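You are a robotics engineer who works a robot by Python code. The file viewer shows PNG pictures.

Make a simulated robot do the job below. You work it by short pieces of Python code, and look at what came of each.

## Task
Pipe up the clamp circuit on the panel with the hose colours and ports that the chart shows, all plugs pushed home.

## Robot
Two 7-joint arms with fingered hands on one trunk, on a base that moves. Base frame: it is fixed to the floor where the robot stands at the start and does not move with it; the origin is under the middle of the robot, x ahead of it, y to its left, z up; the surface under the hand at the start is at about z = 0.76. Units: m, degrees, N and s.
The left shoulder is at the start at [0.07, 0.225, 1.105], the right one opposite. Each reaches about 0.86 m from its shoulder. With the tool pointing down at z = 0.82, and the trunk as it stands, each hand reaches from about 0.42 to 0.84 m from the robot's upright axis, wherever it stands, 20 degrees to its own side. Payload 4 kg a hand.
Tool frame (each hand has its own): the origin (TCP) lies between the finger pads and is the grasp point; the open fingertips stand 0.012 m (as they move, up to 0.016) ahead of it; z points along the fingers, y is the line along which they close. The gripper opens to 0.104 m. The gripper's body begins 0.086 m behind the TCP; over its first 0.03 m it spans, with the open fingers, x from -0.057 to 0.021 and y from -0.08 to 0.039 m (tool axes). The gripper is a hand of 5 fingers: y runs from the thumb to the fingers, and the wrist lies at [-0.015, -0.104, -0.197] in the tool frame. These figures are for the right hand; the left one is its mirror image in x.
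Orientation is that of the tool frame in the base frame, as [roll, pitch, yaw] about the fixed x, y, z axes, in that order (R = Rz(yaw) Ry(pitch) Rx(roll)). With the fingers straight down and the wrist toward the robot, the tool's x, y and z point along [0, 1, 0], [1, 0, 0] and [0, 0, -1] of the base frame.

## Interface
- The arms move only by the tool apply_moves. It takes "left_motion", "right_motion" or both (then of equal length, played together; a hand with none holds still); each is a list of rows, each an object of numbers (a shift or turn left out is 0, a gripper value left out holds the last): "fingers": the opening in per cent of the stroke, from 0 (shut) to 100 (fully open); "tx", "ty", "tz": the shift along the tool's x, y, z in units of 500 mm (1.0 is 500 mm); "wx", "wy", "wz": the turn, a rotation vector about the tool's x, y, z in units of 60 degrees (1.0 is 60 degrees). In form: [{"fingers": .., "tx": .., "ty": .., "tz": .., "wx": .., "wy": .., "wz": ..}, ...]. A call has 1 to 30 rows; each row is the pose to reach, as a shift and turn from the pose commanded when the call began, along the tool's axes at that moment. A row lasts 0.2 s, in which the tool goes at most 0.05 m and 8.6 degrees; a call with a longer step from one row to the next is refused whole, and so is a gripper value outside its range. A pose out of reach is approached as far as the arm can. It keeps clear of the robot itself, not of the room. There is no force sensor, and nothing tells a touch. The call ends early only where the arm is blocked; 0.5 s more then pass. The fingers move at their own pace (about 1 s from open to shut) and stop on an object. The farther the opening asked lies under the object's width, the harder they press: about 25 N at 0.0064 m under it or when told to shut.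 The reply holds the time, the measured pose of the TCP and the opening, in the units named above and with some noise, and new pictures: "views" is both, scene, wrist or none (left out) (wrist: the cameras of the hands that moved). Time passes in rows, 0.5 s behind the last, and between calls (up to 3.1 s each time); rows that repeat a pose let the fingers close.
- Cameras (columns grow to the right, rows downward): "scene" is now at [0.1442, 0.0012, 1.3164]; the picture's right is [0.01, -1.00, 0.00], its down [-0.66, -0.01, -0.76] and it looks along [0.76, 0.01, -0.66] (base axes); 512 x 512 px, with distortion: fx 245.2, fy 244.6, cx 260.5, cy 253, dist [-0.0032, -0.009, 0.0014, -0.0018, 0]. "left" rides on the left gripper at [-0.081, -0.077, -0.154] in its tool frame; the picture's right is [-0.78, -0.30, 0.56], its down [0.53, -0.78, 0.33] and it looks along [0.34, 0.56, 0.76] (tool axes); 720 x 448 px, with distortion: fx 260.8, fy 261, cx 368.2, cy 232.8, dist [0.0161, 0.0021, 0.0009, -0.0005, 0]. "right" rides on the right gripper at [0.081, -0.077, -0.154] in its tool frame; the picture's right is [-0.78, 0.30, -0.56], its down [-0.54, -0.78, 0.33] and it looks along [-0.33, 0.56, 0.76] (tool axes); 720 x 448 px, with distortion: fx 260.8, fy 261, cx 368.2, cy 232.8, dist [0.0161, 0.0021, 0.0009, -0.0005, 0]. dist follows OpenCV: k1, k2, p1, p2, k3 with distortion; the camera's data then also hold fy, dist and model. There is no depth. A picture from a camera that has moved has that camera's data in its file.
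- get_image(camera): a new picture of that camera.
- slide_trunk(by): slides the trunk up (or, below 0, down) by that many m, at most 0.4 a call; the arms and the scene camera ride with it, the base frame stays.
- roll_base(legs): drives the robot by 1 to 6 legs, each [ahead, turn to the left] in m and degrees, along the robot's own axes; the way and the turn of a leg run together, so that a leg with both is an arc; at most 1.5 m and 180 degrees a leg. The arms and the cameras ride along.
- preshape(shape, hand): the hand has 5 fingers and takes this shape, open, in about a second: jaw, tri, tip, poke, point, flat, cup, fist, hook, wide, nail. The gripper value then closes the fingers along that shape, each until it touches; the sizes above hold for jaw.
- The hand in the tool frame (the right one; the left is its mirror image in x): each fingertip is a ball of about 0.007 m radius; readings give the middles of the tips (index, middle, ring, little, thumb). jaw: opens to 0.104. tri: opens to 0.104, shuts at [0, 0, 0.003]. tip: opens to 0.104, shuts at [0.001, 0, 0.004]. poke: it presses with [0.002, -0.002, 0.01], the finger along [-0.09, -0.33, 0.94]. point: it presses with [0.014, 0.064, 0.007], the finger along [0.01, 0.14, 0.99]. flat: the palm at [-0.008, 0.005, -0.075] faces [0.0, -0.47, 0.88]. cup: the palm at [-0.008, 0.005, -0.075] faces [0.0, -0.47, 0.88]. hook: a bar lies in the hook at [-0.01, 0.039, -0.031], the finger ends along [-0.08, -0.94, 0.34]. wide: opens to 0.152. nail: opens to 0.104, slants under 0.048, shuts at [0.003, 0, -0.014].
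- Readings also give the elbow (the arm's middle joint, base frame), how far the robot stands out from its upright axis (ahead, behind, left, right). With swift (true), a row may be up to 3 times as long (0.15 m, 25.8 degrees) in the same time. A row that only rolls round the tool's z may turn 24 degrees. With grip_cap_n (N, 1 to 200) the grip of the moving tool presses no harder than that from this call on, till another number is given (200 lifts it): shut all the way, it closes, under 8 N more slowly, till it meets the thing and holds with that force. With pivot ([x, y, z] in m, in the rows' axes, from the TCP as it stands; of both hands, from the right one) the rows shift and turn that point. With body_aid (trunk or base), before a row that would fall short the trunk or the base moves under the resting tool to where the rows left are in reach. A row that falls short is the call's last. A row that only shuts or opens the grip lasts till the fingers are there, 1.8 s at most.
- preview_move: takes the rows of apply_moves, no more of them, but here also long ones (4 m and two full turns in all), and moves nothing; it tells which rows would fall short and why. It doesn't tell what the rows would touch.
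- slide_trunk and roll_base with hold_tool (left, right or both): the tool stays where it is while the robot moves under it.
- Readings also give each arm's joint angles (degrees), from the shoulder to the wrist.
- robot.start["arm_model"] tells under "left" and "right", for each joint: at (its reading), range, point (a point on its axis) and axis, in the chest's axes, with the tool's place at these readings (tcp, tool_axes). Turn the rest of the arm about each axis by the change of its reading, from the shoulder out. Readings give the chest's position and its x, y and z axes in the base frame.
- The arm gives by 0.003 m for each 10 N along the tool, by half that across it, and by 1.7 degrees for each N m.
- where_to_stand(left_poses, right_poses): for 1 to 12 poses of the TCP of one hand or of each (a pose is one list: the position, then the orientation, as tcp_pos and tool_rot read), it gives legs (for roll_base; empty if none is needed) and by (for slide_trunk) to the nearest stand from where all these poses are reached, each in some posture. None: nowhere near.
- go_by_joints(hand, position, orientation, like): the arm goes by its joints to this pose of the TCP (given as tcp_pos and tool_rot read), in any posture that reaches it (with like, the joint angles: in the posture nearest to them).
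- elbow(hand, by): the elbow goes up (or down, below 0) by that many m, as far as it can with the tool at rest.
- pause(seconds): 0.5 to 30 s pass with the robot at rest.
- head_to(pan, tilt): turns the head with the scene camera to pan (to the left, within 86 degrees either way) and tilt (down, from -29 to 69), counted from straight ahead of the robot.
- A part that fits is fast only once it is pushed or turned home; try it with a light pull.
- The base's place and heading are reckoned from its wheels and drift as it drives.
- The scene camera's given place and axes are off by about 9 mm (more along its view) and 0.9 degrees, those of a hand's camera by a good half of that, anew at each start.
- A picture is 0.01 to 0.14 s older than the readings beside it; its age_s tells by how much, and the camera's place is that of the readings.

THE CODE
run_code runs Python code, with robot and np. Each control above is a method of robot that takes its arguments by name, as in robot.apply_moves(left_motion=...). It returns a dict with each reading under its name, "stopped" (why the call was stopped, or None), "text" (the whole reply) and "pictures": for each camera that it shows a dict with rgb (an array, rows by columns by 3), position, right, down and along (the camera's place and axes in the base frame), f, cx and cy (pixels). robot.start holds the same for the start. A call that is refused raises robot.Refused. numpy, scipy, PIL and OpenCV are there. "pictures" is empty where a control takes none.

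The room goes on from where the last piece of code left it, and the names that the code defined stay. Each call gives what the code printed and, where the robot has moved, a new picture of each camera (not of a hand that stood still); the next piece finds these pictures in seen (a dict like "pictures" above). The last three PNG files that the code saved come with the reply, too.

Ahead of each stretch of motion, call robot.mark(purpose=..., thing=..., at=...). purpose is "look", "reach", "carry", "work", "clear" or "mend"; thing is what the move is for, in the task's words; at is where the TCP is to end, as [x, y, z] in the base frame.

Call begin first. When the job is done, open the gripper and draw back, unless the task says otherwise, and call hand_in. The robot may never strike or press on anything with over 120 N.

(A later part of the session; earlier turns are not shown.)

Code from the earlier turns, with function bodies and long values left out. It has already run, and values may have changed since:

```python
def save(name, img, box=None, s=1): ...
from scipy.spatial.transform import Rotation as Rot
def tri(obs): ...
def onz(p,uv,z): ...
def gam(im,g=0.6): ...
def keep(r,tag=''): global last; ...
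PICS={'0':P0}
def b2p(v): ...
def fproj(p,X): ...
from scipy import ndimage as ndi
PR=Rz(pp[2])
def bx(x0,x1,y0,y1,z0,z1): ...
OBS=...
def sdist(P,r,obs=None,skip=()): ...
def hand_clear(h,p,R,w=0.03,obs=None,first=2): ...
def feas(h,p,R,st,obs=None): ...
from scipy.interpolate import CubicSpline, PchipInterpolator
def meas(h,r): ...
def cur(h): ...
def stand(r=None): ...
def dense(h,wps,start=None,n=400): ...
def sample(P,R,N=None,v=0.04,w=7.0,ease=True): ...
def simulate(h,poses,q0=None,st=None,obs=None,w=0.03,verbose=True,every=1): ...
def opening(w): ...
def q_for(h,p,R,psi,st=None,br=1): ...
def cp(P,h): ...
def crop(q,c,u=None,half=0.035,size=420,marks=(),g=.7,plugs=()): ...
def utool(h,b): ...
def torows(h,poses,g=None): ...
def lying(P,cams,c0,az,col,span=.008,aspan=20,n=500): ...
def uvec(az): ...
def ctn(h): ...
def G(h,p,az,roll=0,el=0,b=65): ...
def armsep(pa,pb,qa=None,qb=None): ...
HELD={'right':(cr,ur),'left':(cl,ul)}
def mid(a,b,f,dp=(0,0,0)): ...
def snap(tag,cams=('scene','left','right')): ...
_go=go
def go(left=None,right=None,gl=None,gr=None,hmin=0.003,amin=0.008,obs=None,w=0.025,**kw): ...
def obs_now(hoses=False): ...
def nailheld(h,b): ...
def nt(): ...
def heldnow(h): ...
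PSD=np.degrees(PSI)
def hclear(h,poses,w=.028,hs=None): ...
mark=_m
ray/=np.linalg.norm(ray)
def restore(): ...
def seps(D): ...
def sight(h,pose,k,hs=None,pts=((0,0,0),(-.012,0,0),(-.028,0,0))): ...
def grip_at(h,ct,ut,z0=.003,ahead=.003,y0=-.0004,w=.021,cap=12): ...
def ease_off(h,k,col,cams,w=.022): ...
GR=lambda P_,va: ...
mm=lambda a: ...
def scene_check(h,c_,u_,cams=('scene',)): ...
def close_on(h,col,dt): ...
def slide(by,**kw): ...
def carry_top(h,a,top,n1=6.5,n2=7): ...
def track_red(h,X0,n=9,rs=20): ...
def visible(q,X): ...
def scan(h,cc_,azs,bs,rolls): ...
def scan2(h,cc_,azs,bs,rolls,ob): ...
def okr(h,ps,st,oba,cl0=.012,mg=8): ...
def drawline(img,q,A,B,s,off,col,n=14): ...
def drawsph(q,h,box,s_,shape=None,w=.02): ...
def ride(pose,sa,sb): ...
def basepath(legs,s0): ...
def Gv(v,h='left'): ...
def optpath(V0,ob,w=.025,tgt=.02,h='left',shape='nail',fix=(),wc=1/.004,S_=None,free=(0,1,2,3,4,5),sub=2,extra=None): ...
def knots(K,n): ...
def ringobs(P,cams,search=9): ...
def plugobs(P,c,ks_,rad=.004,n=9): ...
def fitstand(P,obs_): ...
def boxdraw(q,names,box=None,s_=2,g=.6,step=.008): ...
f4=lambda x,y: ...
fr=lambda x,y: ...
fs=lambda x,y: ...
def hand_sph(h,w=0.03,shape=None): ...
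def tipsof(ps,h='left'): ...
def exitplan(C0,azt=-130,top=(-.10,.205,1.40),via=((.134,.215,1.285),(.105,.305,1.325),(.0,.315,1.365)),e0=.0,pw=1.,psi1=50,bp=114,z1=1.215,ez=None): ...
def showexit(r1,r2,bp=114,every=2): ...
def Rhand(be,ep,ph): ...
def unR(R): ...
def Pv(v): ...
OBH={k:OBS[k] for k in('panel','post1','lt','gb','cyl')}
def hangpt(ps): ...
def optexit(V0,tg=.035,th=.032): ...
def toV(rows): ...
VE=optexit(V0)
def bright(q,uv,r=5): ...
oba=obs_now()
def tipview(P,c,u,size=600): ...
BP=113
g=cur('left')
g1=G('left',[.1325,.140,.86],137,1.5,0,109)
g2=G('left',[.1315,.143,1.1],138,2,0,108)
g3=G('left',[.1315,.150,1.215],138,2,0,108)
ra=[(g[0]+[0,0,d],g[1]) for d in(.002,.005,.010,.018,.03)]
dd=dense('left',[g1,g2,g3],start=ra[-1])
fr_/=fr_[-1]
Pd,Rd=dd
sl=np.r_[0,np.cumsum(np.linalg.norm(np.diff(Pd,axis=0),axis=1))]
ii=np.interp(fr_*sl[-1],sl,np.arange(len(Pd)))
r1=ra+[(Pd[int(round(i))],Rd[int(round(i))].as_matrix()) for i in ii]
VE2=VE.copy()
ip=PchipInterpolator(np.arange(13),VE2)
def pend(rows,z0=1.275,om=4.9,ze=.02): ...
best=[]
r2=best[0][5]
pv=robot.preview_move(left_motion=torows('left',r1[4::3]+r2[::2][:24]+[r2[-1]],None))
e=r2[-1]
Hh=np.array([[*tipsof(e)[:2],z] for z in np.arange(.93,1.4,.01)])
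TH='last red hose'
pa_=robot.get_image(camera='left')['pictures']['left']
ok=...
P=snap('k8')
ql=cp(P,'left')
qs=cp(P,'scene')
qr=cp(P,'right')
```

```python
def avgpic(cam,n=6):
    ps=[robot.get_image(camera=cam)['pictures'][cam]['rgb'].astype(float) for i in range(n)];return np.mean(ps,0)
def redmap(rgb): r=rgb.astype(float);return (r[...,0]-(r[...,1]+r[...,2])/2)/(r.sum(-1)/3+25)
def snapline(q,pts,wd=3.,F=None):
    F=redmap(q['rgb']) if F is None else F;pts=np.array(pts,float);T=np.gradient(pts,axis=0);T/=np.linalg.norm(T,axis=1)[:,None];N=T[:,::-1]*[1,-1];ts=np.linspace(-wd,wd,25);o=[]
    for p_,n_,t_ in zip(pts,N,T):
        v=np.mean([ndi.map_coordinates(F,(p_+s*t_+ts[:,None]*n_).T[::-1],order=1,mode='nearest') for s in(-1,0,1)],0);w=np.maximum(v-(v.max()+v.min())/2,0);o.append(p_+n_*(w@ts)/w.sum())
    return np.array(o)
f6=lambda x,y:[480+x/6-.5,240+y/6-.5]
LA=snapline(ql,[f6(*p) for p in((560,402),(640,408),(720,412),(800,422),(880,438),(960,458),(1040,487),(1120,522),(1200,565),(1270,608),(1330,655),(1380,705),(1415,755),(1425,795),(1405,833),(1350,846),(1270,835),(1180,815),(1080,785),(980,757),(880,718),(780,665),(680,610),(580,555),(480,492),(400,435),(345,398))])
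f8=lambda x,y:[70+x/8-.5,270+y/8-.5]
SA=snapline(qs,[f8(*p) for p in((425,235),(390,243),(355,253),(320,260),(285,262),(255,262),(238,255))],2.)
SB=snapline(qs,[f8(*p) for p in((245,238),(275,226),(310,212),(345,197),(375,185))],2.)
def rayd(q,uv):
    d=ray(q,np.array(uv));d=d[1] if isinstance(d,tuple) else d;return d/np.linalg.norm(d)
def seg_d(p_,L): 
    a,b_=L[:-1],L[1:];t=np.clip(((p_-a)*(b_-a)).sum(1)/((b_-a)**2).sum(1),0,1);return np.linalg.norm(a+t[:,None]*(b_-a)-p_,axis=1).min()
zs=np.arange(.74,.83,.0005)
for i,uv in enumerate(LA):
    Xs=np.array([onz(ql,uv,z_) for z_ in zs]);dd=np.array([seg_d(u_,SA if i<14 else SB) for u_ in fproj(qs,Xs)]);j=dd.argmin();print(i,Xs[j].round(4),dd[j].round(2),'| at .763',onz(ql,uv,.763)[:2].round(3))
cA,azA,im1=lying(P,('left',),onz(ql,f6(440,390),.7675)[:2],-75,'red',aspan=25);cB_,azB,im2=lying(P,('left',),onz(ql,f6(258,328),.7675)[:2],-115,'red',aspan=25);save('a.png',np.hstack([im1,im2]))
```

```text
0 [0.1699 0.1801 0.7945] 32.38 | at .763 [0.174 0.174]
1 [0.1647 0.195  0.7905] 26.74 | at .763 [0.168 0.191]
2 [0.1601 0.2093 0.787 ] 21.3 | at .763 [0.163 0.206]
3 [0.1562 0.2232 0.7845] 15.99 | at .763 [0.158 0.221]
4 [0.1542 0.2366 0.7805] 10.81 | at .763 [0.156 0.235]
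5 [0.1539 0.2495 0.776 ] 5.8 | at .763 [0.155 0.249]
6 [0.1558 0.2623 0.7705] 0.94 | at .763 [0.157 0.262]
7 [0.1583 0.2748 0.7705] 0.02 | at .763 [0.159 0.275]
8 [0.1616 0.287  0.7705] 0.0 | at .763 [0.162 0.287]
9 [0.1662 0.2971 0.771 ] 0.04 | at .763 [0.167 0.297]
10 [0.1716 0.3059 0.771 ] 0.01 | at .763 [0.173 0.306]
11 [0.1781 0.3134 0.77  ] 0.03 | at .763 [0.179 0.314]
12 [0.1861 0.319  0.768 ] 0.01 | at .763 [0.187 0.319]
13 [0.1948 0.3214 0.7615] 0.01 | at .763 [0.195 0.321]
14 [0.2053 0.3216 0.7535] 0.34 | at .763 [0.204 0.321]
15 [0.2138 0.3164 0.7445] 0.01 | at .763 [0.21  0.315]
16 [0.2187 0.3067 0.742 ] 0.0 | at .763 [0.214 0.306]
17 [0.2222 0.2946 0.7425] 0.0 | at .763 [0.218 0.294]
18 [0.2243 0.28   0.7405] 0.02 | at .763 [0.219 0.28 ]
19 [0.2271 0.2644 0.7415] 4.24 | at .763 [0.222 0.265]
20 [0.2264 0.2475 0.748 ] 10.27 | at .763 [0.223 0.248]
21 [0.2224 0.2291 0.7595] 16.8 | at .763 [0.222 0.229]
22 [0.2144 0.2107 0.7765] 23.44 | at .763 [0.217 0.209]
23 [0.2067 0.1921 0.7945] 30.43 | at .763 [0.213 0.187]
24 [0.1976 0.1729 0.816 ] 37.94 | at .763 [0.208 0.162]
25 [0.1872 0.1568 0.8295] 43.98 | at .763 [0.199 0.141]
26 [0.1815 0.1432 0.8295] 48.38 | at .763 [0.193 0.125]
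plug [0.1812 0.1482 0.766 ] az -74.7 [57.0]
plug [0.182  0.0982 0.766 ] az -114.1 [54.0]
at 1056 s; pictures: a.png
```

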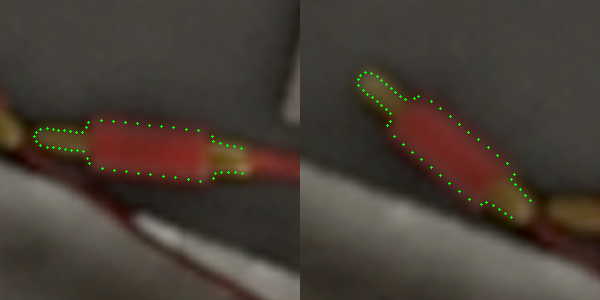

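```python
st=stand();oba=obs_now();OBn={k:OBS[k] for k in('wall','sill','panel','post1','foot1')}
for C_,dirh in(([.160,.281],75),([.166,.297],62),([.175,.310],48)):
    print(C_,'square az',dirh,dirh+180)
    for az_ in range(150,301,15):
        bst=None
        for b_ in range(60,126,5):
            g=G('left',[*C_,.7675],az_,0,0,b_);S_=hand_sph('left',.024);d,who,nm=sdist(S_[:,:3]@g[1].T+g[0],S_[:,3],OBn);i=d.argmin();f=feas('left',*g,st,oba)
            if f is None: continue
            q,m_,cl,E=f;ok=(m_[:,1]>6)&(cl>.015)&(np.abs(q[:,1,5])>10)&(PSD>10)&(PSD<130)
            sc=min(d[i],.02)*1e3+min(ok.sum(),14)*.6-abs(b_-90)*.03
            if ok.sum()>1 and(bst is None or sc>bst[0]): k=np.nonzero(ok)[0];j=k[np.argmin(np.abs(PSD[k]-75))];bst=(sc,b_,int(d[i]*1e3),nm[who[i]],int(i),int(PSD[k[0]]),int(PSD[k[-1]]),int(PSD[j]),q[j,1].round().astype(int).tolist())
        print('  az',az_,bst and bst[1:])
```

```text
[0.16, 0.281] square az 75 255
  az 150 (120, -6, 'foot1', 2, 12, 80, 76, [32, 57, -39, 67, -72, 52, 68])
  az 165 (110, -5, 'foot1', 2, 12, 128, 76, [34, 57, -41, 70, -81, 50, 94])
  az 180 (100, -5, 'foot1', 2, 12, 128, 76, [37, 56, -43, 69, -86, 51, 116])
  az 195 (95, -2, 'foot1', 2, 12, 128, 76, [35, 57, -42, 73, -94, 47, 137])
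  az 210 (100, 3, 'foot1', 2, 12, 128, 68, [24, 54, -29, 83, -124, 48, 166])
  az 225 (105, 8, 'wall', 13, 68, 128, 76, [30, 57, -43, 89, -145, 50, -160])
  az 240 (80, 0, 'wall', 16, 56, 128, 76, [26, 58, -37, 83, -124, 43, -154])
  az 255 (70, 6, 'wall', 3, 24, 128, 76, [21, 59, -33, 85, -130, 40, -131])
  az 270 (60, 5, 'wall', 3, 12, 108, 76, [15, 58, -30, 89, -145, 36, -103])
  az 285 (65, -6, 'post1', 22, 100, 104, 100, [53, 66, -84, 93, -158, 47, -58])
  az 300 (75, -13, 'post1', 23, 80, 128, 80, [40, 55, -59, 90, -157, 74, -67])
[0.166, 0.297] square az 62 242
  az 150 (125, -4, 'sill', 20, 12, 128, 76, [27, 58, -34, 69, -69, 50, 62])
  az 165 (115, 1, 'foot1', 2, 12, 128, 76, [29, 58, -36, 72, -82, 47, 90])
  az 180 (105, 0, 'foot1', 2, 12, 128, 76, [31, 58, -38, 72, -89, 47, 114])
  az 195 (105, 3, 'foot1', 2, 12, 124, 76, [27, 59, -36, 80, -107, 42, 142])
  az 210 (115, 9, 'wall', 13, 20, 119, 92, [42, 65, -65, 90, -146, 37, -164])
  az 225 (115, 8, 'wall', 13, 72, 128, 76, [28, 57, -44, 91, -157, 54, -157])
  az 240 (85, -2, 'wall', 16, 56, 128, 76, [26, 59, -36, 84, -129, 45, -153])
  az 255 (75, 0, 'wall', 3, 28, 128, 76, [21, 59, -33, 86, -133, 43, -132])
  az 270 (75, 0, 'wall', 3, 44, 128, 76, [23, 59, -36, 90, -149, 51, -106])
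  az 285 (65, 3, 'wall', 3, 84, 108, 84, [26, 62, -47, 93, -158, 50, -75])
  az 300 (75, -1, 'post1', 21, 80, 128, 80, [37, 56, -56, 90, -157, 73, -68])
[0.175, 0.31] square az 48 228
  az 150 (125, -14, 'sill', 20, 12, 56, 56, [21, 48, -11, 66, -86, 62, 62])
  az 165 (125, 14, 'foot1', 2, 12, 128, 76, [19, 59, -28, 76, -82, 38, 82])
  az 180 (120, 12, 'foot1', 2, 12, 112, 76, [19, 60, -29, 81, -102, 35, 115])
  az 195 (125, 9, 'foot1', 3, 12, 104, 76, [16, 59, -30, 89, -141, 33, 158])
  az 210 (120, 4, 'wall', 13, 32, 108, 88, [33, 64, -55, 90, -152, 39, -166])
  az 225 (115, 0, 'wall', 13, 68, 128, 76, [27, 57, -41, 90, -156, 52, -159])
  az 240 (95, -7, 'wall', 13, 52, 128, 76, [27, 59, -39, 85, -140, 50, -149])
  az 255 (90, -6, 'wall', 3, 44, 128, 76, [28, 58, -40, 87, -146, 55, -129])
  az 270 (80, -8, 'wall', 3, 48, 128, 76, [25, 58, -38, 88, -149, 55, -110])
  az 285 (70, -6, 'wall', 3, 72, 128, 76, [21, 58, -36, 91, -156, 56, -87])
  az 300 (75, -2, 'wall', 3, 80, 128, 80, [36, 57, -53, 89, -157, 71, -70])
at 1056 s; pictures: none, as the robot has not moved
```

```python
OBS['foot1']=bx(.021,.1612,.1735,.254,.76,.769);oba=obs_now();OBn={k:OBS[k] for k in('wall','sill','panel','post1','foot1')}
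for C_ in([.168,.301],[.171,.305]):
    for az_ in(180,188,196,204):
        s=''
        for b_ in(108,114,120,126):
            g=G('left',[*C_,.7675],az_,0,0,b_);S_=hand_sph('left',.026);Pw=S_[:,:3]@g[1].T+g[0];d,who,nm=sdist(Pw,S_[:,3],OBn);i=d.argmin();s+=' | b%d %d %s%d tab %d q7 %d'%(b_,d[i]*1e3,nm[who[i]][:4],i,(Pw[2:,2]-S_[2:,3]-.7605).min()*1e3,q_for('left',*g,70)[6])
        print(C_,az_,s)
K=[[.1315,.15,1.215,138,108,2],[.135,.22,1.235,165,105,0],[.14,.30,1.12,185,110,0],[.16,.305,.93,192,114,0],[.168,.303,.80,194,115,0]]
OBL={k:OBS[k] for k in('wall','sill','panel','post1','foot1','table')};V=optpath(knots(K,13),OBL,w=.028,tgt=.028);print(np.c_[V[:,:3].round(3),V[:,3:].round(0)])
ip=PchipInterpolator(np.arange(13),V);rows=sample(*dense('left',[Gv(v) for v in ip(np.linspace(0,12,37))[1:]]),v=.042,w=7);o=simulate('left',rows,every=2,w=.028,obs=oba);print(len(rows))
```

```text
[0.168, 0.301] 180  | b108 3 foot2 tab 4 q7 113 | b114 2 foot2 tab 3 q7 115 | b120 2 foot2 tab 3 q7 116 | b126 2 foot2 tab 2 q7 118
[0.168, 0.301] 188  | b108 4 foot2 tab 4 q7 127 | b114 3 foot2 tab 3 q7 130 | b120 3 foot2 tab 3 q7 134 | b126 2 foot2 tab 2 q7 139
[0.168, 0.301] 196  | b108 4 wall13 tab 4 q7 142 | b114 6 foot2 tab 3 q7 147 | b120 5 foot2 tab 3 q7 152 | b126 5 foot2 tab 2 q7 158
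[0.168, 0.301] 204  | b108 3 wall13 tab 4 q7 158 | b114 7 wall13 tab 3 q7 163 | b120 9 foot2 tab 3 q7 168 | b126 8 foot3 tab 2 q7 173
[0.171, 0.305] 180  | b108 7 foot2 tab 4 q7 112 | b114 6 foot2 tab 3 q7 113 | b120 6 foot2 tab 3 q7 115 | b126 6 foot2 tab 2 q7 117
[0.171, 0.305] 188  | b108 4 wall13 tab 4 q7 126 | b114 8 foot2 tab 3 q7 129 | b120 7 foot2 tab 3 q7 133 | b126 7 foot2 tab 2 q7 137
[0.171, 0.305] 196  | b108 1 wall13 tab 4 q7 141 | b114 6 wall13 tab 3 q7 146 | b120 10 foot3 tab 3 q7 151 | b126 8 foot3 tab 2 q7 156
[0.171, 0.305] 204  | b108 0 wall13 tab 4 q7 156 | b114 4 wall13 tab 3 q7 162 | b120 9 wall13 tab 3 q7 167 | b126 9 foot3 tab 2 q7 172
clear [14, 27, 34, 30, 28, 29, 33, 34, 31, 28, 28, 28, 29, 32, 35, 35, 36, 36, 35, 34, 33, 31, 28, 26, 11]
[[  0.132   0.15    1.215 138.    108.      2.   ]
 [  0.13    0.18    1.222 146.    111.      2.   ]
 [  0.139   0.209   1.225 153.    114.      2.   ]
 [  0.15    0.237   1.22  159.    115.      1.   ]
 [  0.159   0.264   1.207 165.    116.      0.   ]
 [  0.162   0.286   1.182 169.    117.     -1.   ]
 [  0.157   0.303   1.146 173.    117.     -1.   ]
 [  0.147   0.314   1.101 177.    118.     -2.   ]
 [  0.137   0.321   1.048 180.    118.     -2.   ]
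 [  0.13    0.323   0.99  184.    118.     -2.   ]
 [  0.13    0.321   0.929 187.    117.     -2.   ]
 [  0.141   0.314   0.865 190.    116.     -1.   ]
 [  0.168   0.303   0.8   194.    115.      0.   ]]
0 [0.137 0.153 1.204] q [109.  40. -77.  49. -63.  95. 100.] psi 72 mg 20 arm 43 hand 21 wall step 4
2 [0.142 0.195 1.212] q [111.  51. -79.  64. -66.  87. 110.] psi 72 mg 28 arm 67 hand 29 post1 step 7
4 [0.166 0.256 1.198] q [112.  63. -82.  73. -70.  80. 118.] psi 72 mg 35 arm 42 hand 32 wall step 6
6 [0.166 0.301 1.136] q [109.  76. -85.  88. -75.  68. 126.] psi 76 mg 46 arm 54 hand 29 post1 step 8
8 [0.15  0.318 1.059] q [ 113.   84. -101.  101.  -80.   54.  133.] psi 84 mg 39 arm 82 hand 36 post1 step 9
10 [0.139 0.323 0.981] q [ 121.   87. -122.  107.  -91.   42.  142.] psi 92 mg 25 arm 80 hand 35 panel step 9
12 [0.14  0.321 0.902] q [  97.   85. -112.  106. -105.   30.  156.] psi 100 mg 16 arm 79 hand 33 post1 step 12
14 [0.159 0.312 0.825] q [  85.   77. -112.   97. -117.   21.  171.] psi 108 mg 1 arm 87 hand 28 post1 step 8
16 [0.176 0.305 0.788] q [  74.   71. -103.   89. -118.   20.  172.] psi 108 mg 0 arm 72 hand 11 wall step 3
17
at 1056 s; pictures: none, as the robot has not moved
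```

```python
K=[[.1315,.15,1.215,138,108,2],[.139,.215,1.228,155,113,1],[.16,.28,1.18,168,115,0],[.155,.305,1.03,177,115,0],[.158,.306,.89,184,115,0],[.169,.305,.805,187,115,0]]
V=optpath(knots(K,13),OBL,w=.028,tgt=.019);print(np.c_[V[:,:3].round(3),V[:,3:].round(0)])
ip=PchipInterpolator(np.arange(13),V);rows=sample(*dense('left',[Gv(v) for v in ip(np.linspace(0,12,37))[1:]]),v=.04,w=7);print(len(rows),[q_for('left',*x,68).round().astype(int).tolist() for x in rows[::4]])
mark('mend','fallen last red hose',G('left',[.171,.305,.7654],187,0,0,115)[0])
ok=go(left=rows,gl=[opening(w) for w in np.interp(np.arange(len(rows)),[0,6],[.008,.03])],w=.028,grip_cap_n=6)
P=snap('k9');ql=cp(P,'left');save('a.png',boxdraw(ql,('foot1',bx(.1,.201,-.1,.5,.76,.7605)),(280,130,600,410),4,g=.55,step=.012))
```

```text
clear [14, 18, 23, 24, 21, 19, 20, 21, 21, 19, 19, 19, 19, 21, 24, 26, 26, 26, 26, 26, 27, 26, 24, 18, 13]
[[  0.132   0.15    1.215 138.    108.      2.   ]
 [  0.138   0.18    1.211 144.    109.      2.   ]
 [  0.148   0.208   1.204 150.    110.      2.   ]
 [  0.158   0.235   1.192 155.    111.      2.   ]
 [  0.165   0.258   1.174 160.    111.      1.   ]
 [  0.168   0.275   1.147 165.    112.      1.   ]
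 [  0.166   0.287   1.111 169.    113.      1.   ]
 [  0.162   0.295   1.069 172.    113.      1.   ]
 [  0.158   0.3     1.021 175.    114.      1.   ]
 [  0.155   0.303   0.97  178.    114.      1.   ]
 [  0.155   0.304   0.916 181.    115.      0.   ]
 [  0.159   0.305   0.861 184.    115.      0.   ]
 [  0.169   0.305   0.805 187.    115.      0.   ]]
15 [[107, 40, -72, 48, -66, 97, 100], [97, 64, -68, 74, -74, 82, 117], [42, 71, -27, 94, -94, 66, 129], [18, 61, -17, 92, -111, 50, 132]]
left at [0.1774 0.306  0.7927] err [-0.8  0.8  1.1] [0.2 0.2 0.1] q [  72.   72. -100.   87.  -95.   20.  143.] psi 107 arm 59 sill w 0.0300 z 1.161 t 1059.4
at 1059 s; pictures: scene, left, a.png
```

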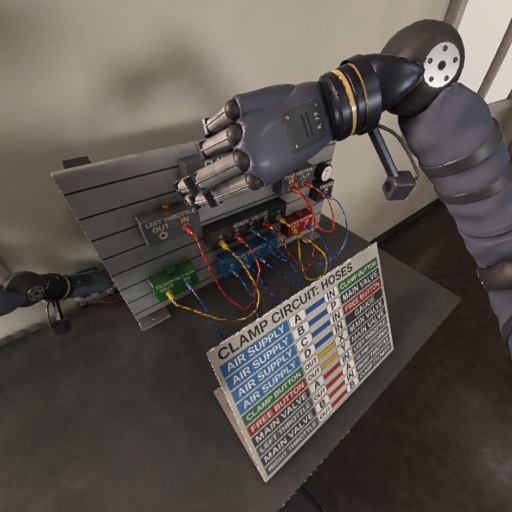

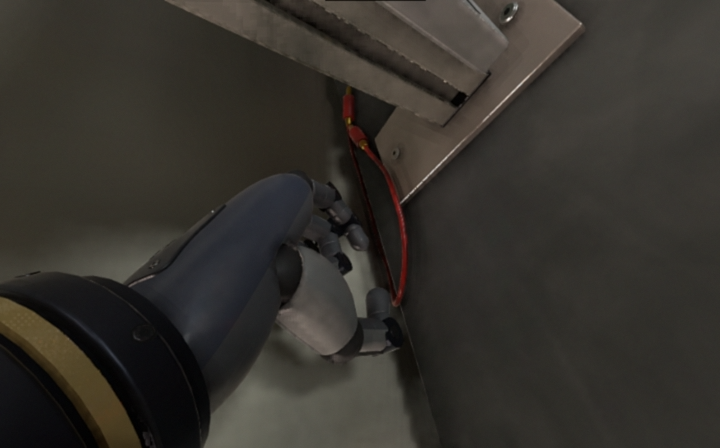

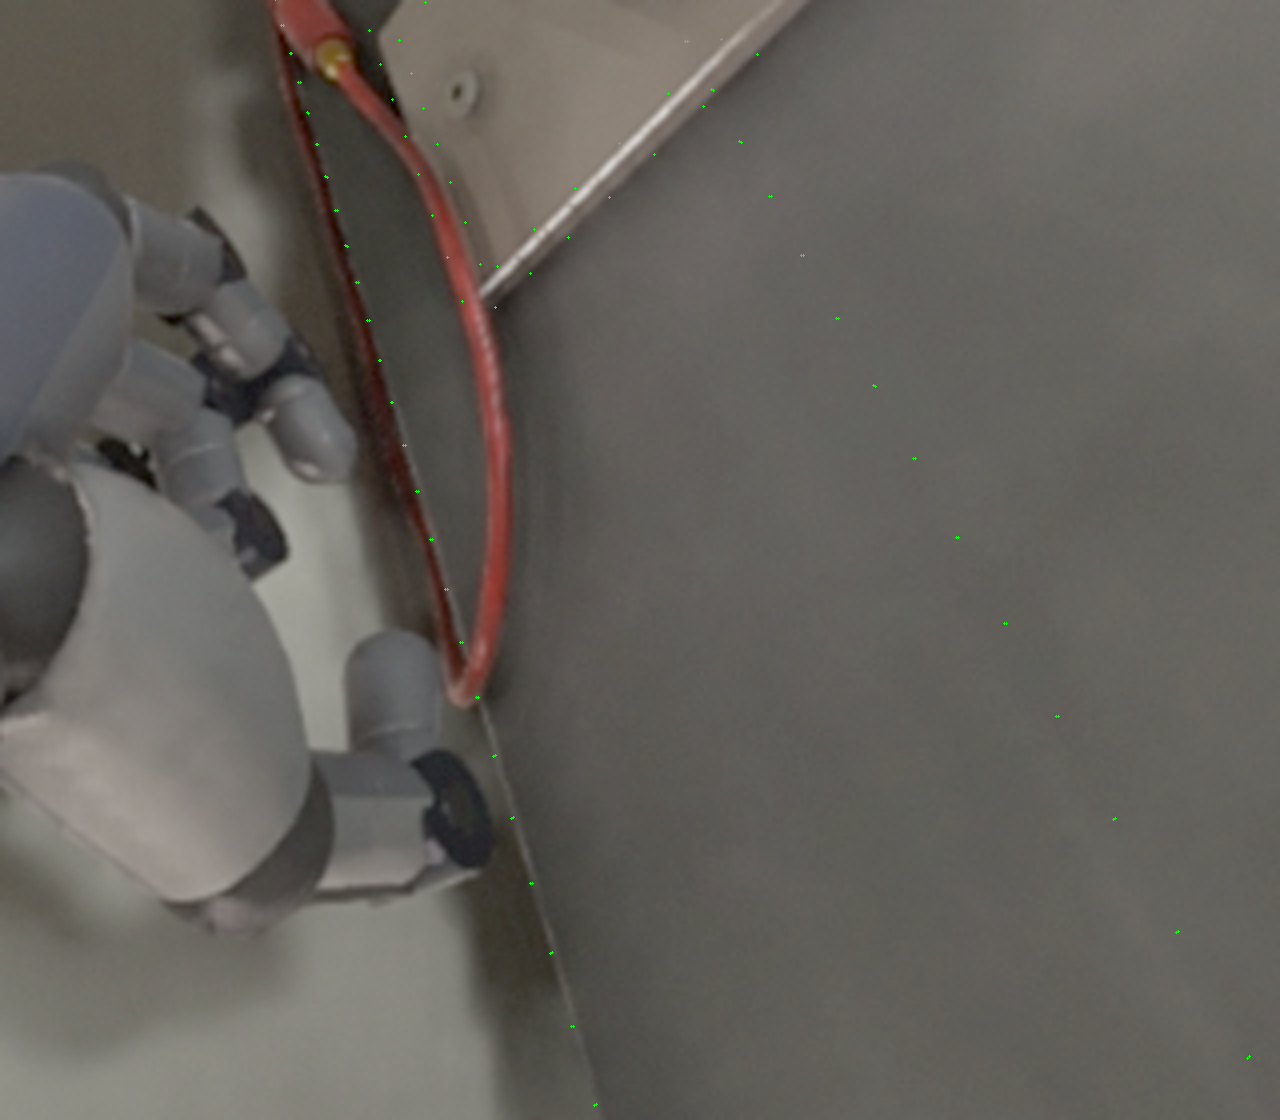

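```python
q8=cp(PICS['k8'],'left');q9=ql;f4=lambda x,y:[280+x/4-.5,130+y/4-.5]
L9=snapline(q9,[f4(*p) for p in((350,85),(385,122),(418,170),(443,225),(465,280),(482,335),(493,390),(499,445),(500,500),(497,555),(492,610),(483,655),(470,690))],4.5)
zs=np.arange(.755,.79,.0002);HP=[]
for i,uv in enumerate(LA[:14]):
    Xs=np.array([onz(q8,uv,z_) for z_ in zs]);dd=np.array([seg_d(u_,L9) for u_ in fproj(q9,Xs)]);j=dd.argmin();print(i,Xs[j].round(4),dd[j].round(2));HP.append(Xs[j])
HP=np.array(HP)
print('plate corner',tri([(q9,np.array(f4(487,290))),(q8,np.array(f6(975,486)))]),'bottom',onz(q9,f4(500,305),.7605))
print('edge',[onz(q9,f4(*p),.7605).round(4) for p in((484,705),(555,950),(600,1100),(400,410))])
qs=cp(P,'scene');save('b.png',np.hstack([crop(qs,np.array([.17,.295,.775]),half=.06,size=600,marks=[HP],g=.55),crop(q9,np.array([.17,.295,.775]),half=.06,size=600,marks=[HP],g=.55)]))
```

```text
0 [0.1737 0.1749 0.766 ] 1.87
1 [0.1672 0.192  0.7706] 0.02
2 [0.162  0.2073 0.7708] 0.05
3 [0.1576 0.2219 0.7714] 0.04
4 [0.1549 0.236  0.7734] 0.0
5 [0.154  0.2495 0.7746] 0.03
6 [0.1555 0.2624 0.7742] 0.07
7 [0.158  0.2748 0.7734] 0.02
8 [0.1614 0.2869 0.7722] 0.01
9 [0.166  0.2971 0.772 ] 0.07
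10 [0.1715 0.3059 0.7714] 0.02
11 [0.178  0.3134 0.7706] 0.01
12 [0.186  0.319  0.7686] 0.03
13 [0.1941 0.3211 0.7654] 0.07
plate corner (array([0.1606, 0.2516, 0.7624]), [0.0011, 0.0011]) bottom [0.1595 0.2546 0.7605]
edge [array([0.1994, 0.3255, 0.7605]), array([0.1996, 0.3703, 0.7605]), array([0.1992, 0.3934, 0.7605]), array([0.1987, 0.2564, 0.7605])]
at 1059 s; pictures: b.png
```

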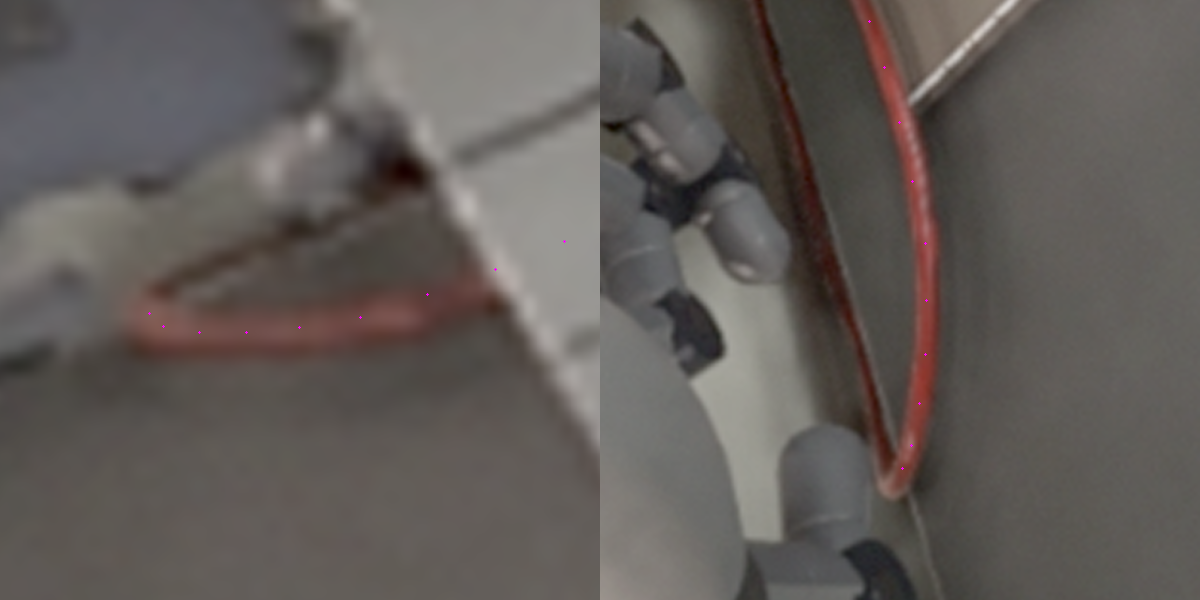

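```python
g=G('left',[.1712,.3045,.7662],189,0,0,116);p0=cur('left')
rows=[((p0[0]*(1-f)+g[0]*f)*[1,1,0]+[0,0,g[0][2]+d],mid(p0,g,f)[1]) for d,f in((.033,.3),(.023,.75),(.013,1),(.006,1),(.002,1),(0,1))]
print([int(1e3*hand_clear('left',*x,.03,nt())[0]) for x in rows])
ok=go(left=rows+[g]*8,gl=[opening(.029)]*6+[0]*8,w=.028,obs=nt(),hmin=.001,grip_cap_n=6)
P=snap('ka');q=cp(P,'left');pm,Rm=meas('left',last);print(last['left_fingertips']);save('a.png',np.hstack([crop(q,b2p(pm)+PR.T@Rm@ctn('left'),half=.035,size=800,g=.5),crop(cp(P,'scene'),b2p(pm)+PR.T@Rm@ctn('left'),half=.05,size=800,g=.5)[:,100:700]]))
```

```text
[12, 11, 10, 8, 7, 6]
left at [0.1798 0.3059 0.7541] err [-0.1 -0.6  3.2] [-0.   0.1 -0.2] q [  69.   69. -102.   83. -104.   14.  153.] psi 111 arm 63 sill w 0.0000 z 1.162 t 1062.7
[[-0.0043, 0.0054, -0.0139], [0.0092, -0.0029, -0.0484], [0.0252, -0.0078, -0.0561], [0.036, -0.0081, -0.0626], [-0.0019, -0.0113, -0.0157]]
at 1063 s; pictures: scene, left, a.png
```

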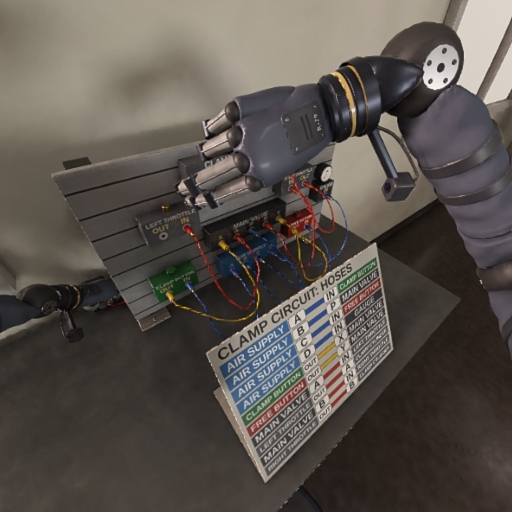

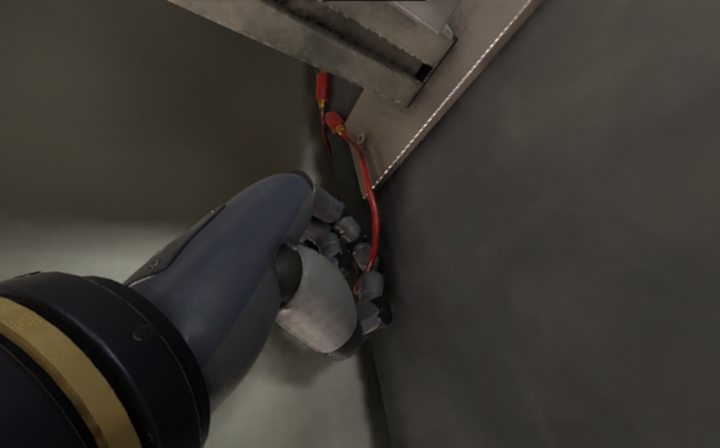

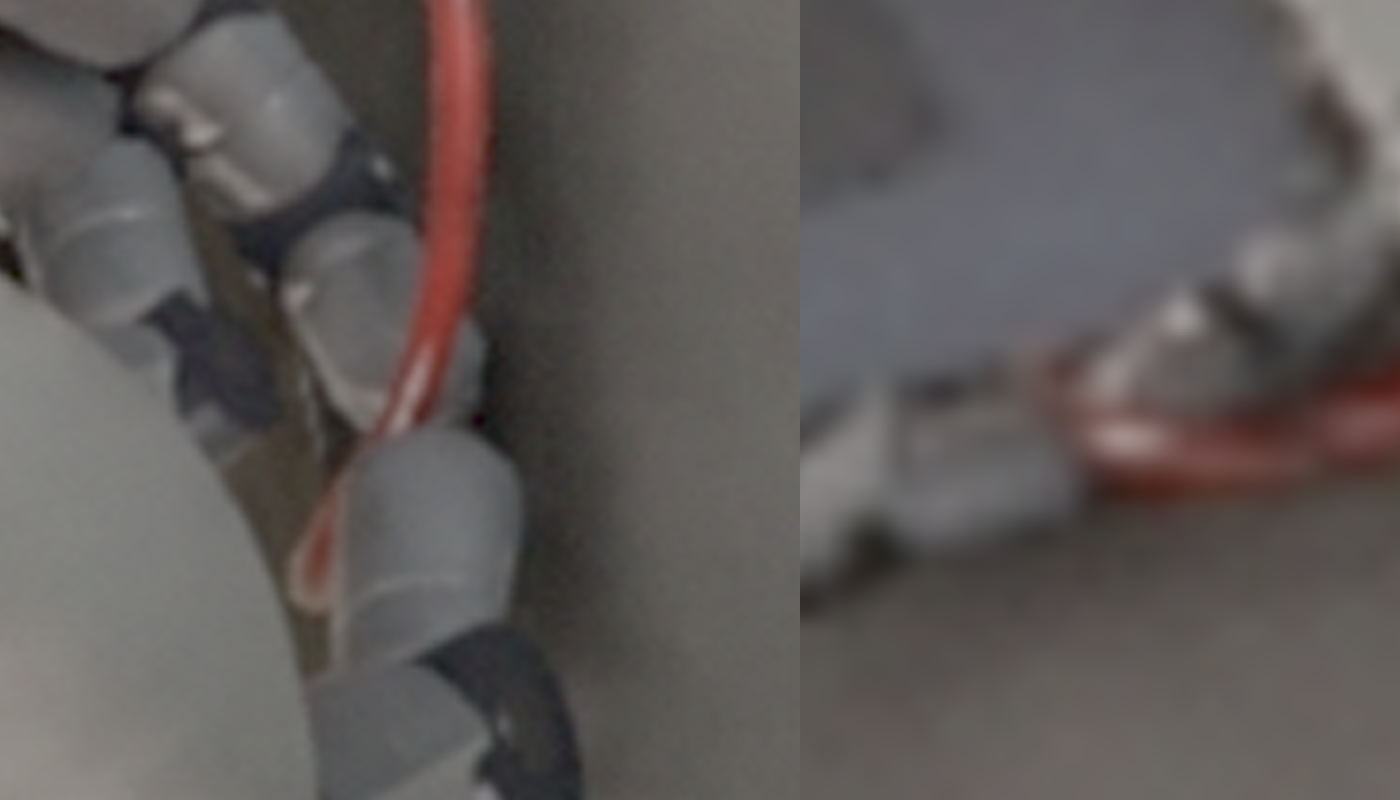

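```python
p0=cur('left');mark('mend','fallen last red hose',[-.10,.21,1.40])
rows=[(p0[0]+[-.007*f*f,0,.034*f],p0[1]) for f in(.1,.25,.48,.72,.92,1)]
ok=go(left=rows,gl=0,w=.002,obs=nt(),hmin=.001,grip_cap_n=8)
P=snap('kb');q=cp(P,'left');pm,Rm=meas('left',last);print(last['left_fingertips']);save('a.png',np.hstack([crop(q,b2p(pm)+PR.T@Rm@ctn('left'),half=.035,size=800,g=.5),crop(cp(P,'scene'),b2p(pm)+PR.T@Rm@ctn('left'),half=.05,size=800,g=.5)[:,100:700]]))
```

```text
left at [0.1728 0.3059 0.7881] err [0.  1.2 0.7] [ 0.2  0.2 -0.2] q [  71.   72. -100.   89. -107.   19.  155.] psi 107 arm 69 sill w 0.0000 z 1.162 t 1064.2
[[-0.0059, 0.006, -0.0143], [0.0087, -0.0045, -0.0558], [0.0245, -0.0069, -0.0618], [0.0369, -0.0067, -0.0676], [-0.0022, -0.0099, -0.014]]
at 1064 s; pictures: scene, left, a.png
```

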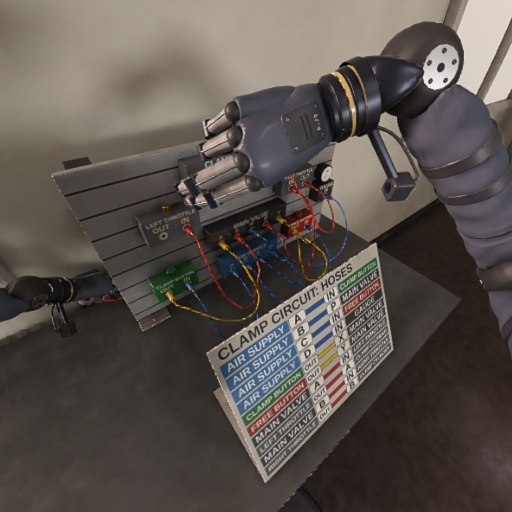

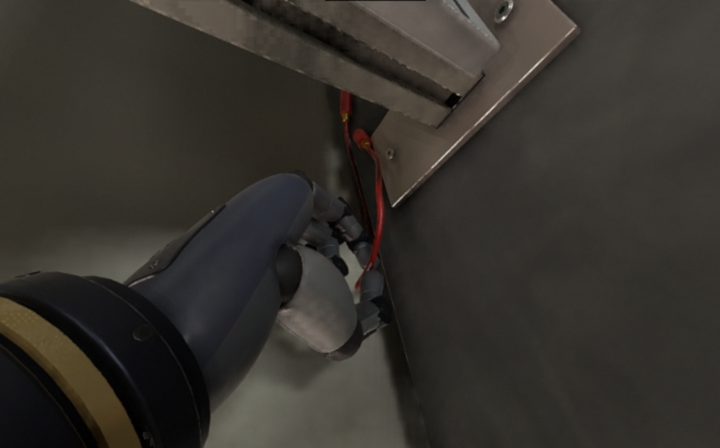

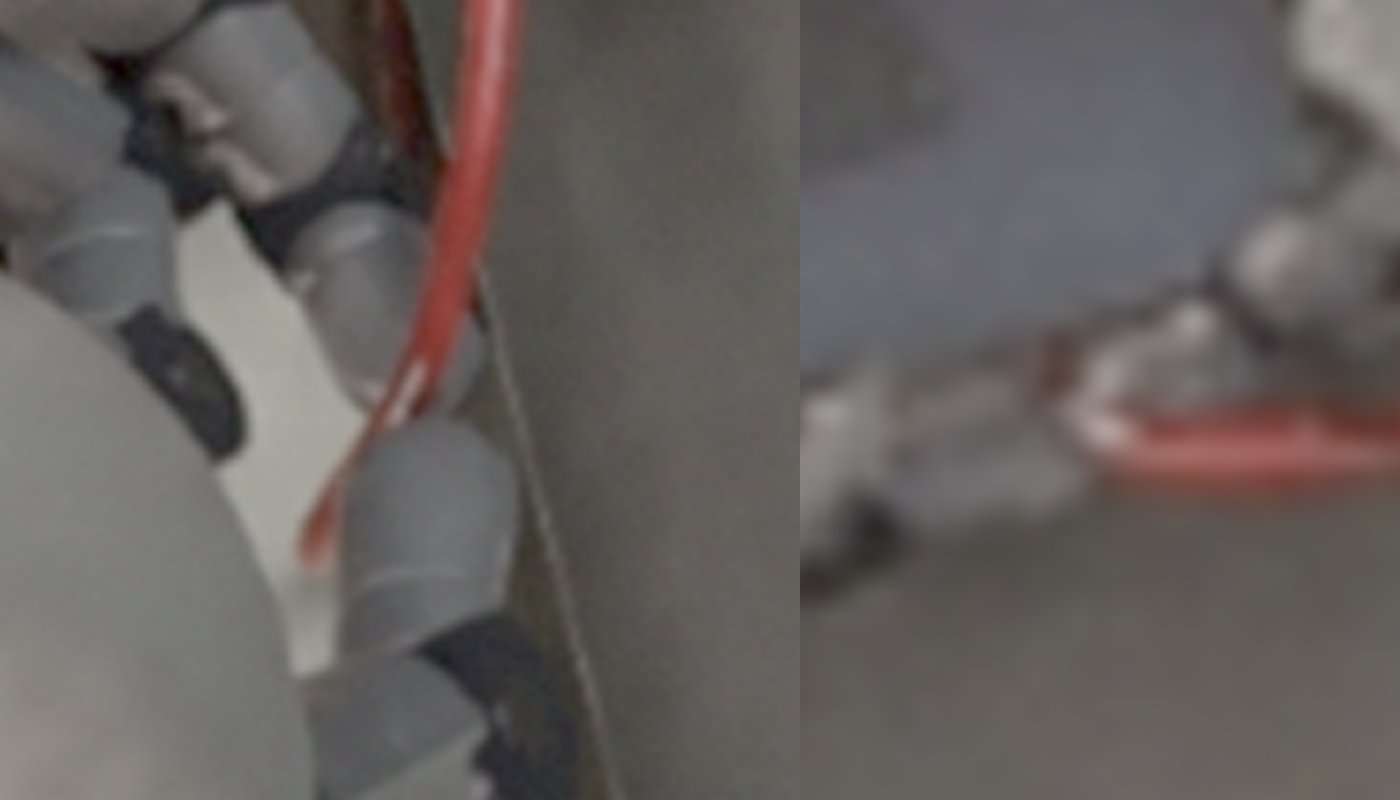

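```python
pl=cur('left');print([(int(1e3*x[0]),x[1]) for x in(hand_clear('left',pl[0]+[0,0,dz],pl[1],.002,oba) for dz in np.arange(0,.23,.04))])
f=feas('left',pl[0]+[0,0,.22],pl[1],tuple(np.array(stand())+[0,0,0,.22]),oba);print(f[2][np.argmin(np.abs(PSD-107))])
mark('carry','last red hose',[-.10,.21,1.43])
slide(.22,hold_tool='right')
P=snap('kc');q=cp(P,'left');pm,Rm=meas('left',last);print(last['left_fingertips']);save('a.png',np.hstack([crop(q,b2p(pm)+PR.T@Rm@ctn('left'),half=.035,size=600,g=.5),crop(cp(P,'scene'),np.array([.16,.29,.9]),half=.16,size=600,g=.5)]))
```

```text
[(17, 'wall'), (17, 'wall'), (17, 'wall'), (17, 'wall'), (17, 'wall'), (17, 'wall')]
0.06992577063288788
None 1067.9
left at [0.1723 0.3059 1.0082] err [0. 0. 0.] [-0.  0.  0.] q [  72.   72. -101.   89. -107.   18.  156.] psi 108 arm 70 sill w 0.0000 z 1.381 t 1067.9
right at [-0.1894  0.0936  1.2396] err [0. 0. 0.] [0. 0. 0.] q [ 53.  34. -52. 118. -77.  56.  73.] psi 57 arm 262 chart w 0.0660 z 1.381 t 1067.9
[[-0.0059, 0.006, -0.0143], [0.0087, -0.0045, -0.0558], [0.0245, -0.0069, -0.0618], [0.0369, -0.0067, -0.0676], [-0.0019, -0.0106, -0.0151]]
at 1068 s; pictures: scene, left, a.png
```

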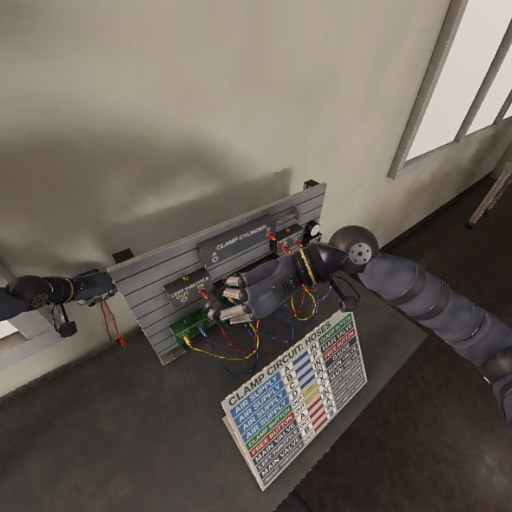

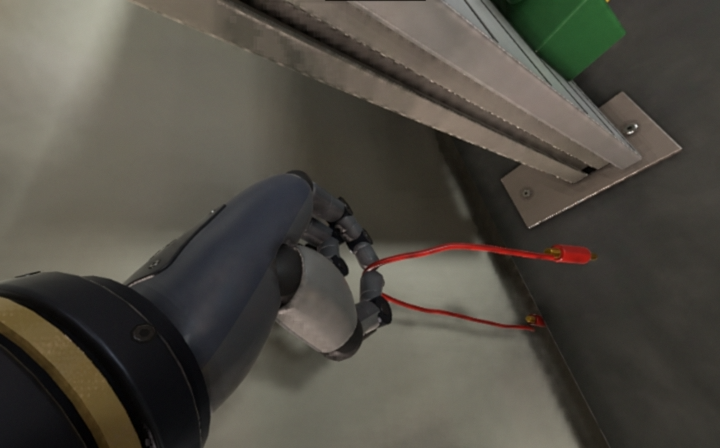

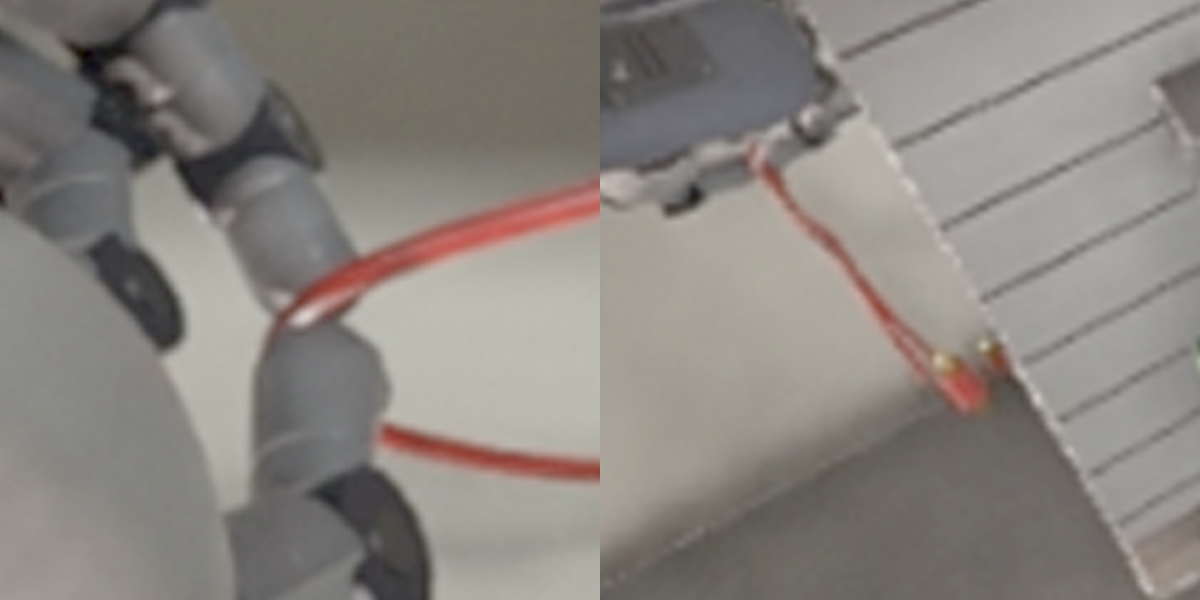

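```python
t0_=tipsof(cur('left'));print(t0_)
K=np.array([[*t0_,189,116,0],[.156,.31,1.10,183,114,0],[.125,.325,1.22,168,112,0],[.04,.33,1.34,140,110,0],[-.05,.285,1.41,115,110,0],[-.10,.215,1.435,100,110,0]])
s_=np.r_[0,np.cumsum(np.linalg.norm(np.diff(K[:,:3],axis=0),axis=1))];ipk=PchipInterpolator(s_/s_[-1],K)
n=26;t=np.linspace(0,n,n*20+1);w=np.minimum(np.minimum(t/9,1),(n-t)/5.5);c_=np.cumsum(w);c_/=c_[-1];rows=[Gv(ipk(x)) for x in c_[20::20]]
print(max(np.linalg.norm(a[0]-b_[0]) for a,b_ in zip(rows,rows[1:])),max(np.degrees(Rot.from_matrix(a[1].T@b_[1]).magnitude()) for a,b_ in zip(rows,rows[1:])))
o=simulate('left',rows,every=3,w=.002,obs=oba)
for sg in(1,-1):
    H=np.array([tipsof(x)+sg*.04*uvec(v[3]) for x,v in zip(rows,ipk(c_[20::20]))]);H[:,2]=1.03;print((sdist(H,0.,OBH)[0]*1e3).round().astype(int).tolist())
print(min(armsep(x,cur('right'),y[0],np.array(last['right_joint angles'])) for x,y in zip(rows,o)))
```

```text
[0.1638 0.3045 1.0203]
0.03272707179649888 6.333316177911851
0 [0.172 0.306 1.01 ] q [  73.   73. -102.   89. -107.   18.  156.] psi 108 mg 16 arm 70 hand 18 wall step 1
3 [0.171 0.307 1.035] q [  81.   74. -108.   91.  -98.   20.  148.] psi 108 mg 24 arm 67 hand 20 wall step 4
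6 [0.164 0.311 1.09 ] q [  92.   78. -111.   94.  -83.   28.  133.] psi 104 mg 36 arm 62 hand 27 wall step 6
9 [0.145 0.32  1.172] q [ 86.  83. -90.  96. -74.  47. 119.] psi 92 mg 53 arm 61 hand 39 sill step 8
12 [0.108 0.325 1.252] q [ 73.  84. -60.  96. -66.  68. 110.] psi 80 mg 47 arm 65 hand 43 sill step 9
15 [0.049 0.325 1.323] q [ 70.  80. -43.  97. -59.  89. 105.] psi 68 mg 26 arm 81 hand 62 sill step 6
18 [-0.02   0.298  1.38 ] q [ 75.  70. -35.  99. -53. 103. 108.] psi 56 mg 12 arm 109 hand 100 sill step 5
21 [-0.075  0.247  1.412] q [ 87.  59. -44.  99. -47. 105. 109.] psi 56 mg 10 arm 148 hand 159 sill step 4
24 [-0.097  0.21   1.422] q [ 90.  51. -45.  97. -47. 106. 109.] psi 56 mg 9 arm 157 hand 186 wall step 2
25 [-0.099  0.208  1.422] q [ 90.  51. -45.  97. -47. 106. 109.] psi 56 mg 9 arm 157 hand 187 wall step 1
[70, 70, 70, 71, 72, 74, 76, 80, 80, 82, 84, 85, 88, 93, 98, 105, 112, 117, 121, 127, 132, 137, 141, 145, 144, 143]
[130, 130, 130, 129, 128, 127, 125, 123, 119, 114, 108, 100, 89, 80, 67, 53, 45, 37, 47, 69, 89, 86, 87, 90, 93, 94]
0.17552715548673295
at 1068 s; pictures: none, as the robot has not moved
```

```python
K=np.array([[*t0_,189,116,0],[.156,.31,1.10,183,115,0],[.122,.33,1.22,168,116,0],[.035,.34,1.34,140,119,0],[-.058,.29,1.41,115,122,0],[-.105,.215,1.435,100,124,0]])
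s_=np.r_[0,np.cumsum(np.linalg.norm(np.diff(K[:,:3],axis=0),axis=1))];ipk=PchipInterpolator(s_/s_[-1],K);rows=[Gv(ipk(x)) for x in c_[20::20]]
mark('carry','last red hose',rows[-1][0])
ok=go(left=rows,gl=0,w=.002,hmin=.012)
P=snap('kd');print(last['left_fingertips']);X0=tipsof(cur('left'))+[0,0,-.2]
save('a.png',np.hstack([crop(cp(P,c_n),X0,half=.16,size=500,g=.6) for c_n in('scene','left','right')]))
```

```text
left at [-0.1032  0.2049  1.4242] err [-0.8 -0.3 -1.1] [ 0.2 -0.2  0.5] q [108.  66. -72. 106. -37.  85.  91.] psi 72 arm 172 sill w 0.0000 z 1.381 t 1074.2
[[-0.0038, 0.0049, -0.0126], [0.0087, -0.0045, -0.0558], [0.0245, -0.005, -0.062], [0.0369, -0.0067, -0.0676], [-0.0019, -0.0106, -0.0151]]
at 1074 s; pictures: scene, left, a.png
```

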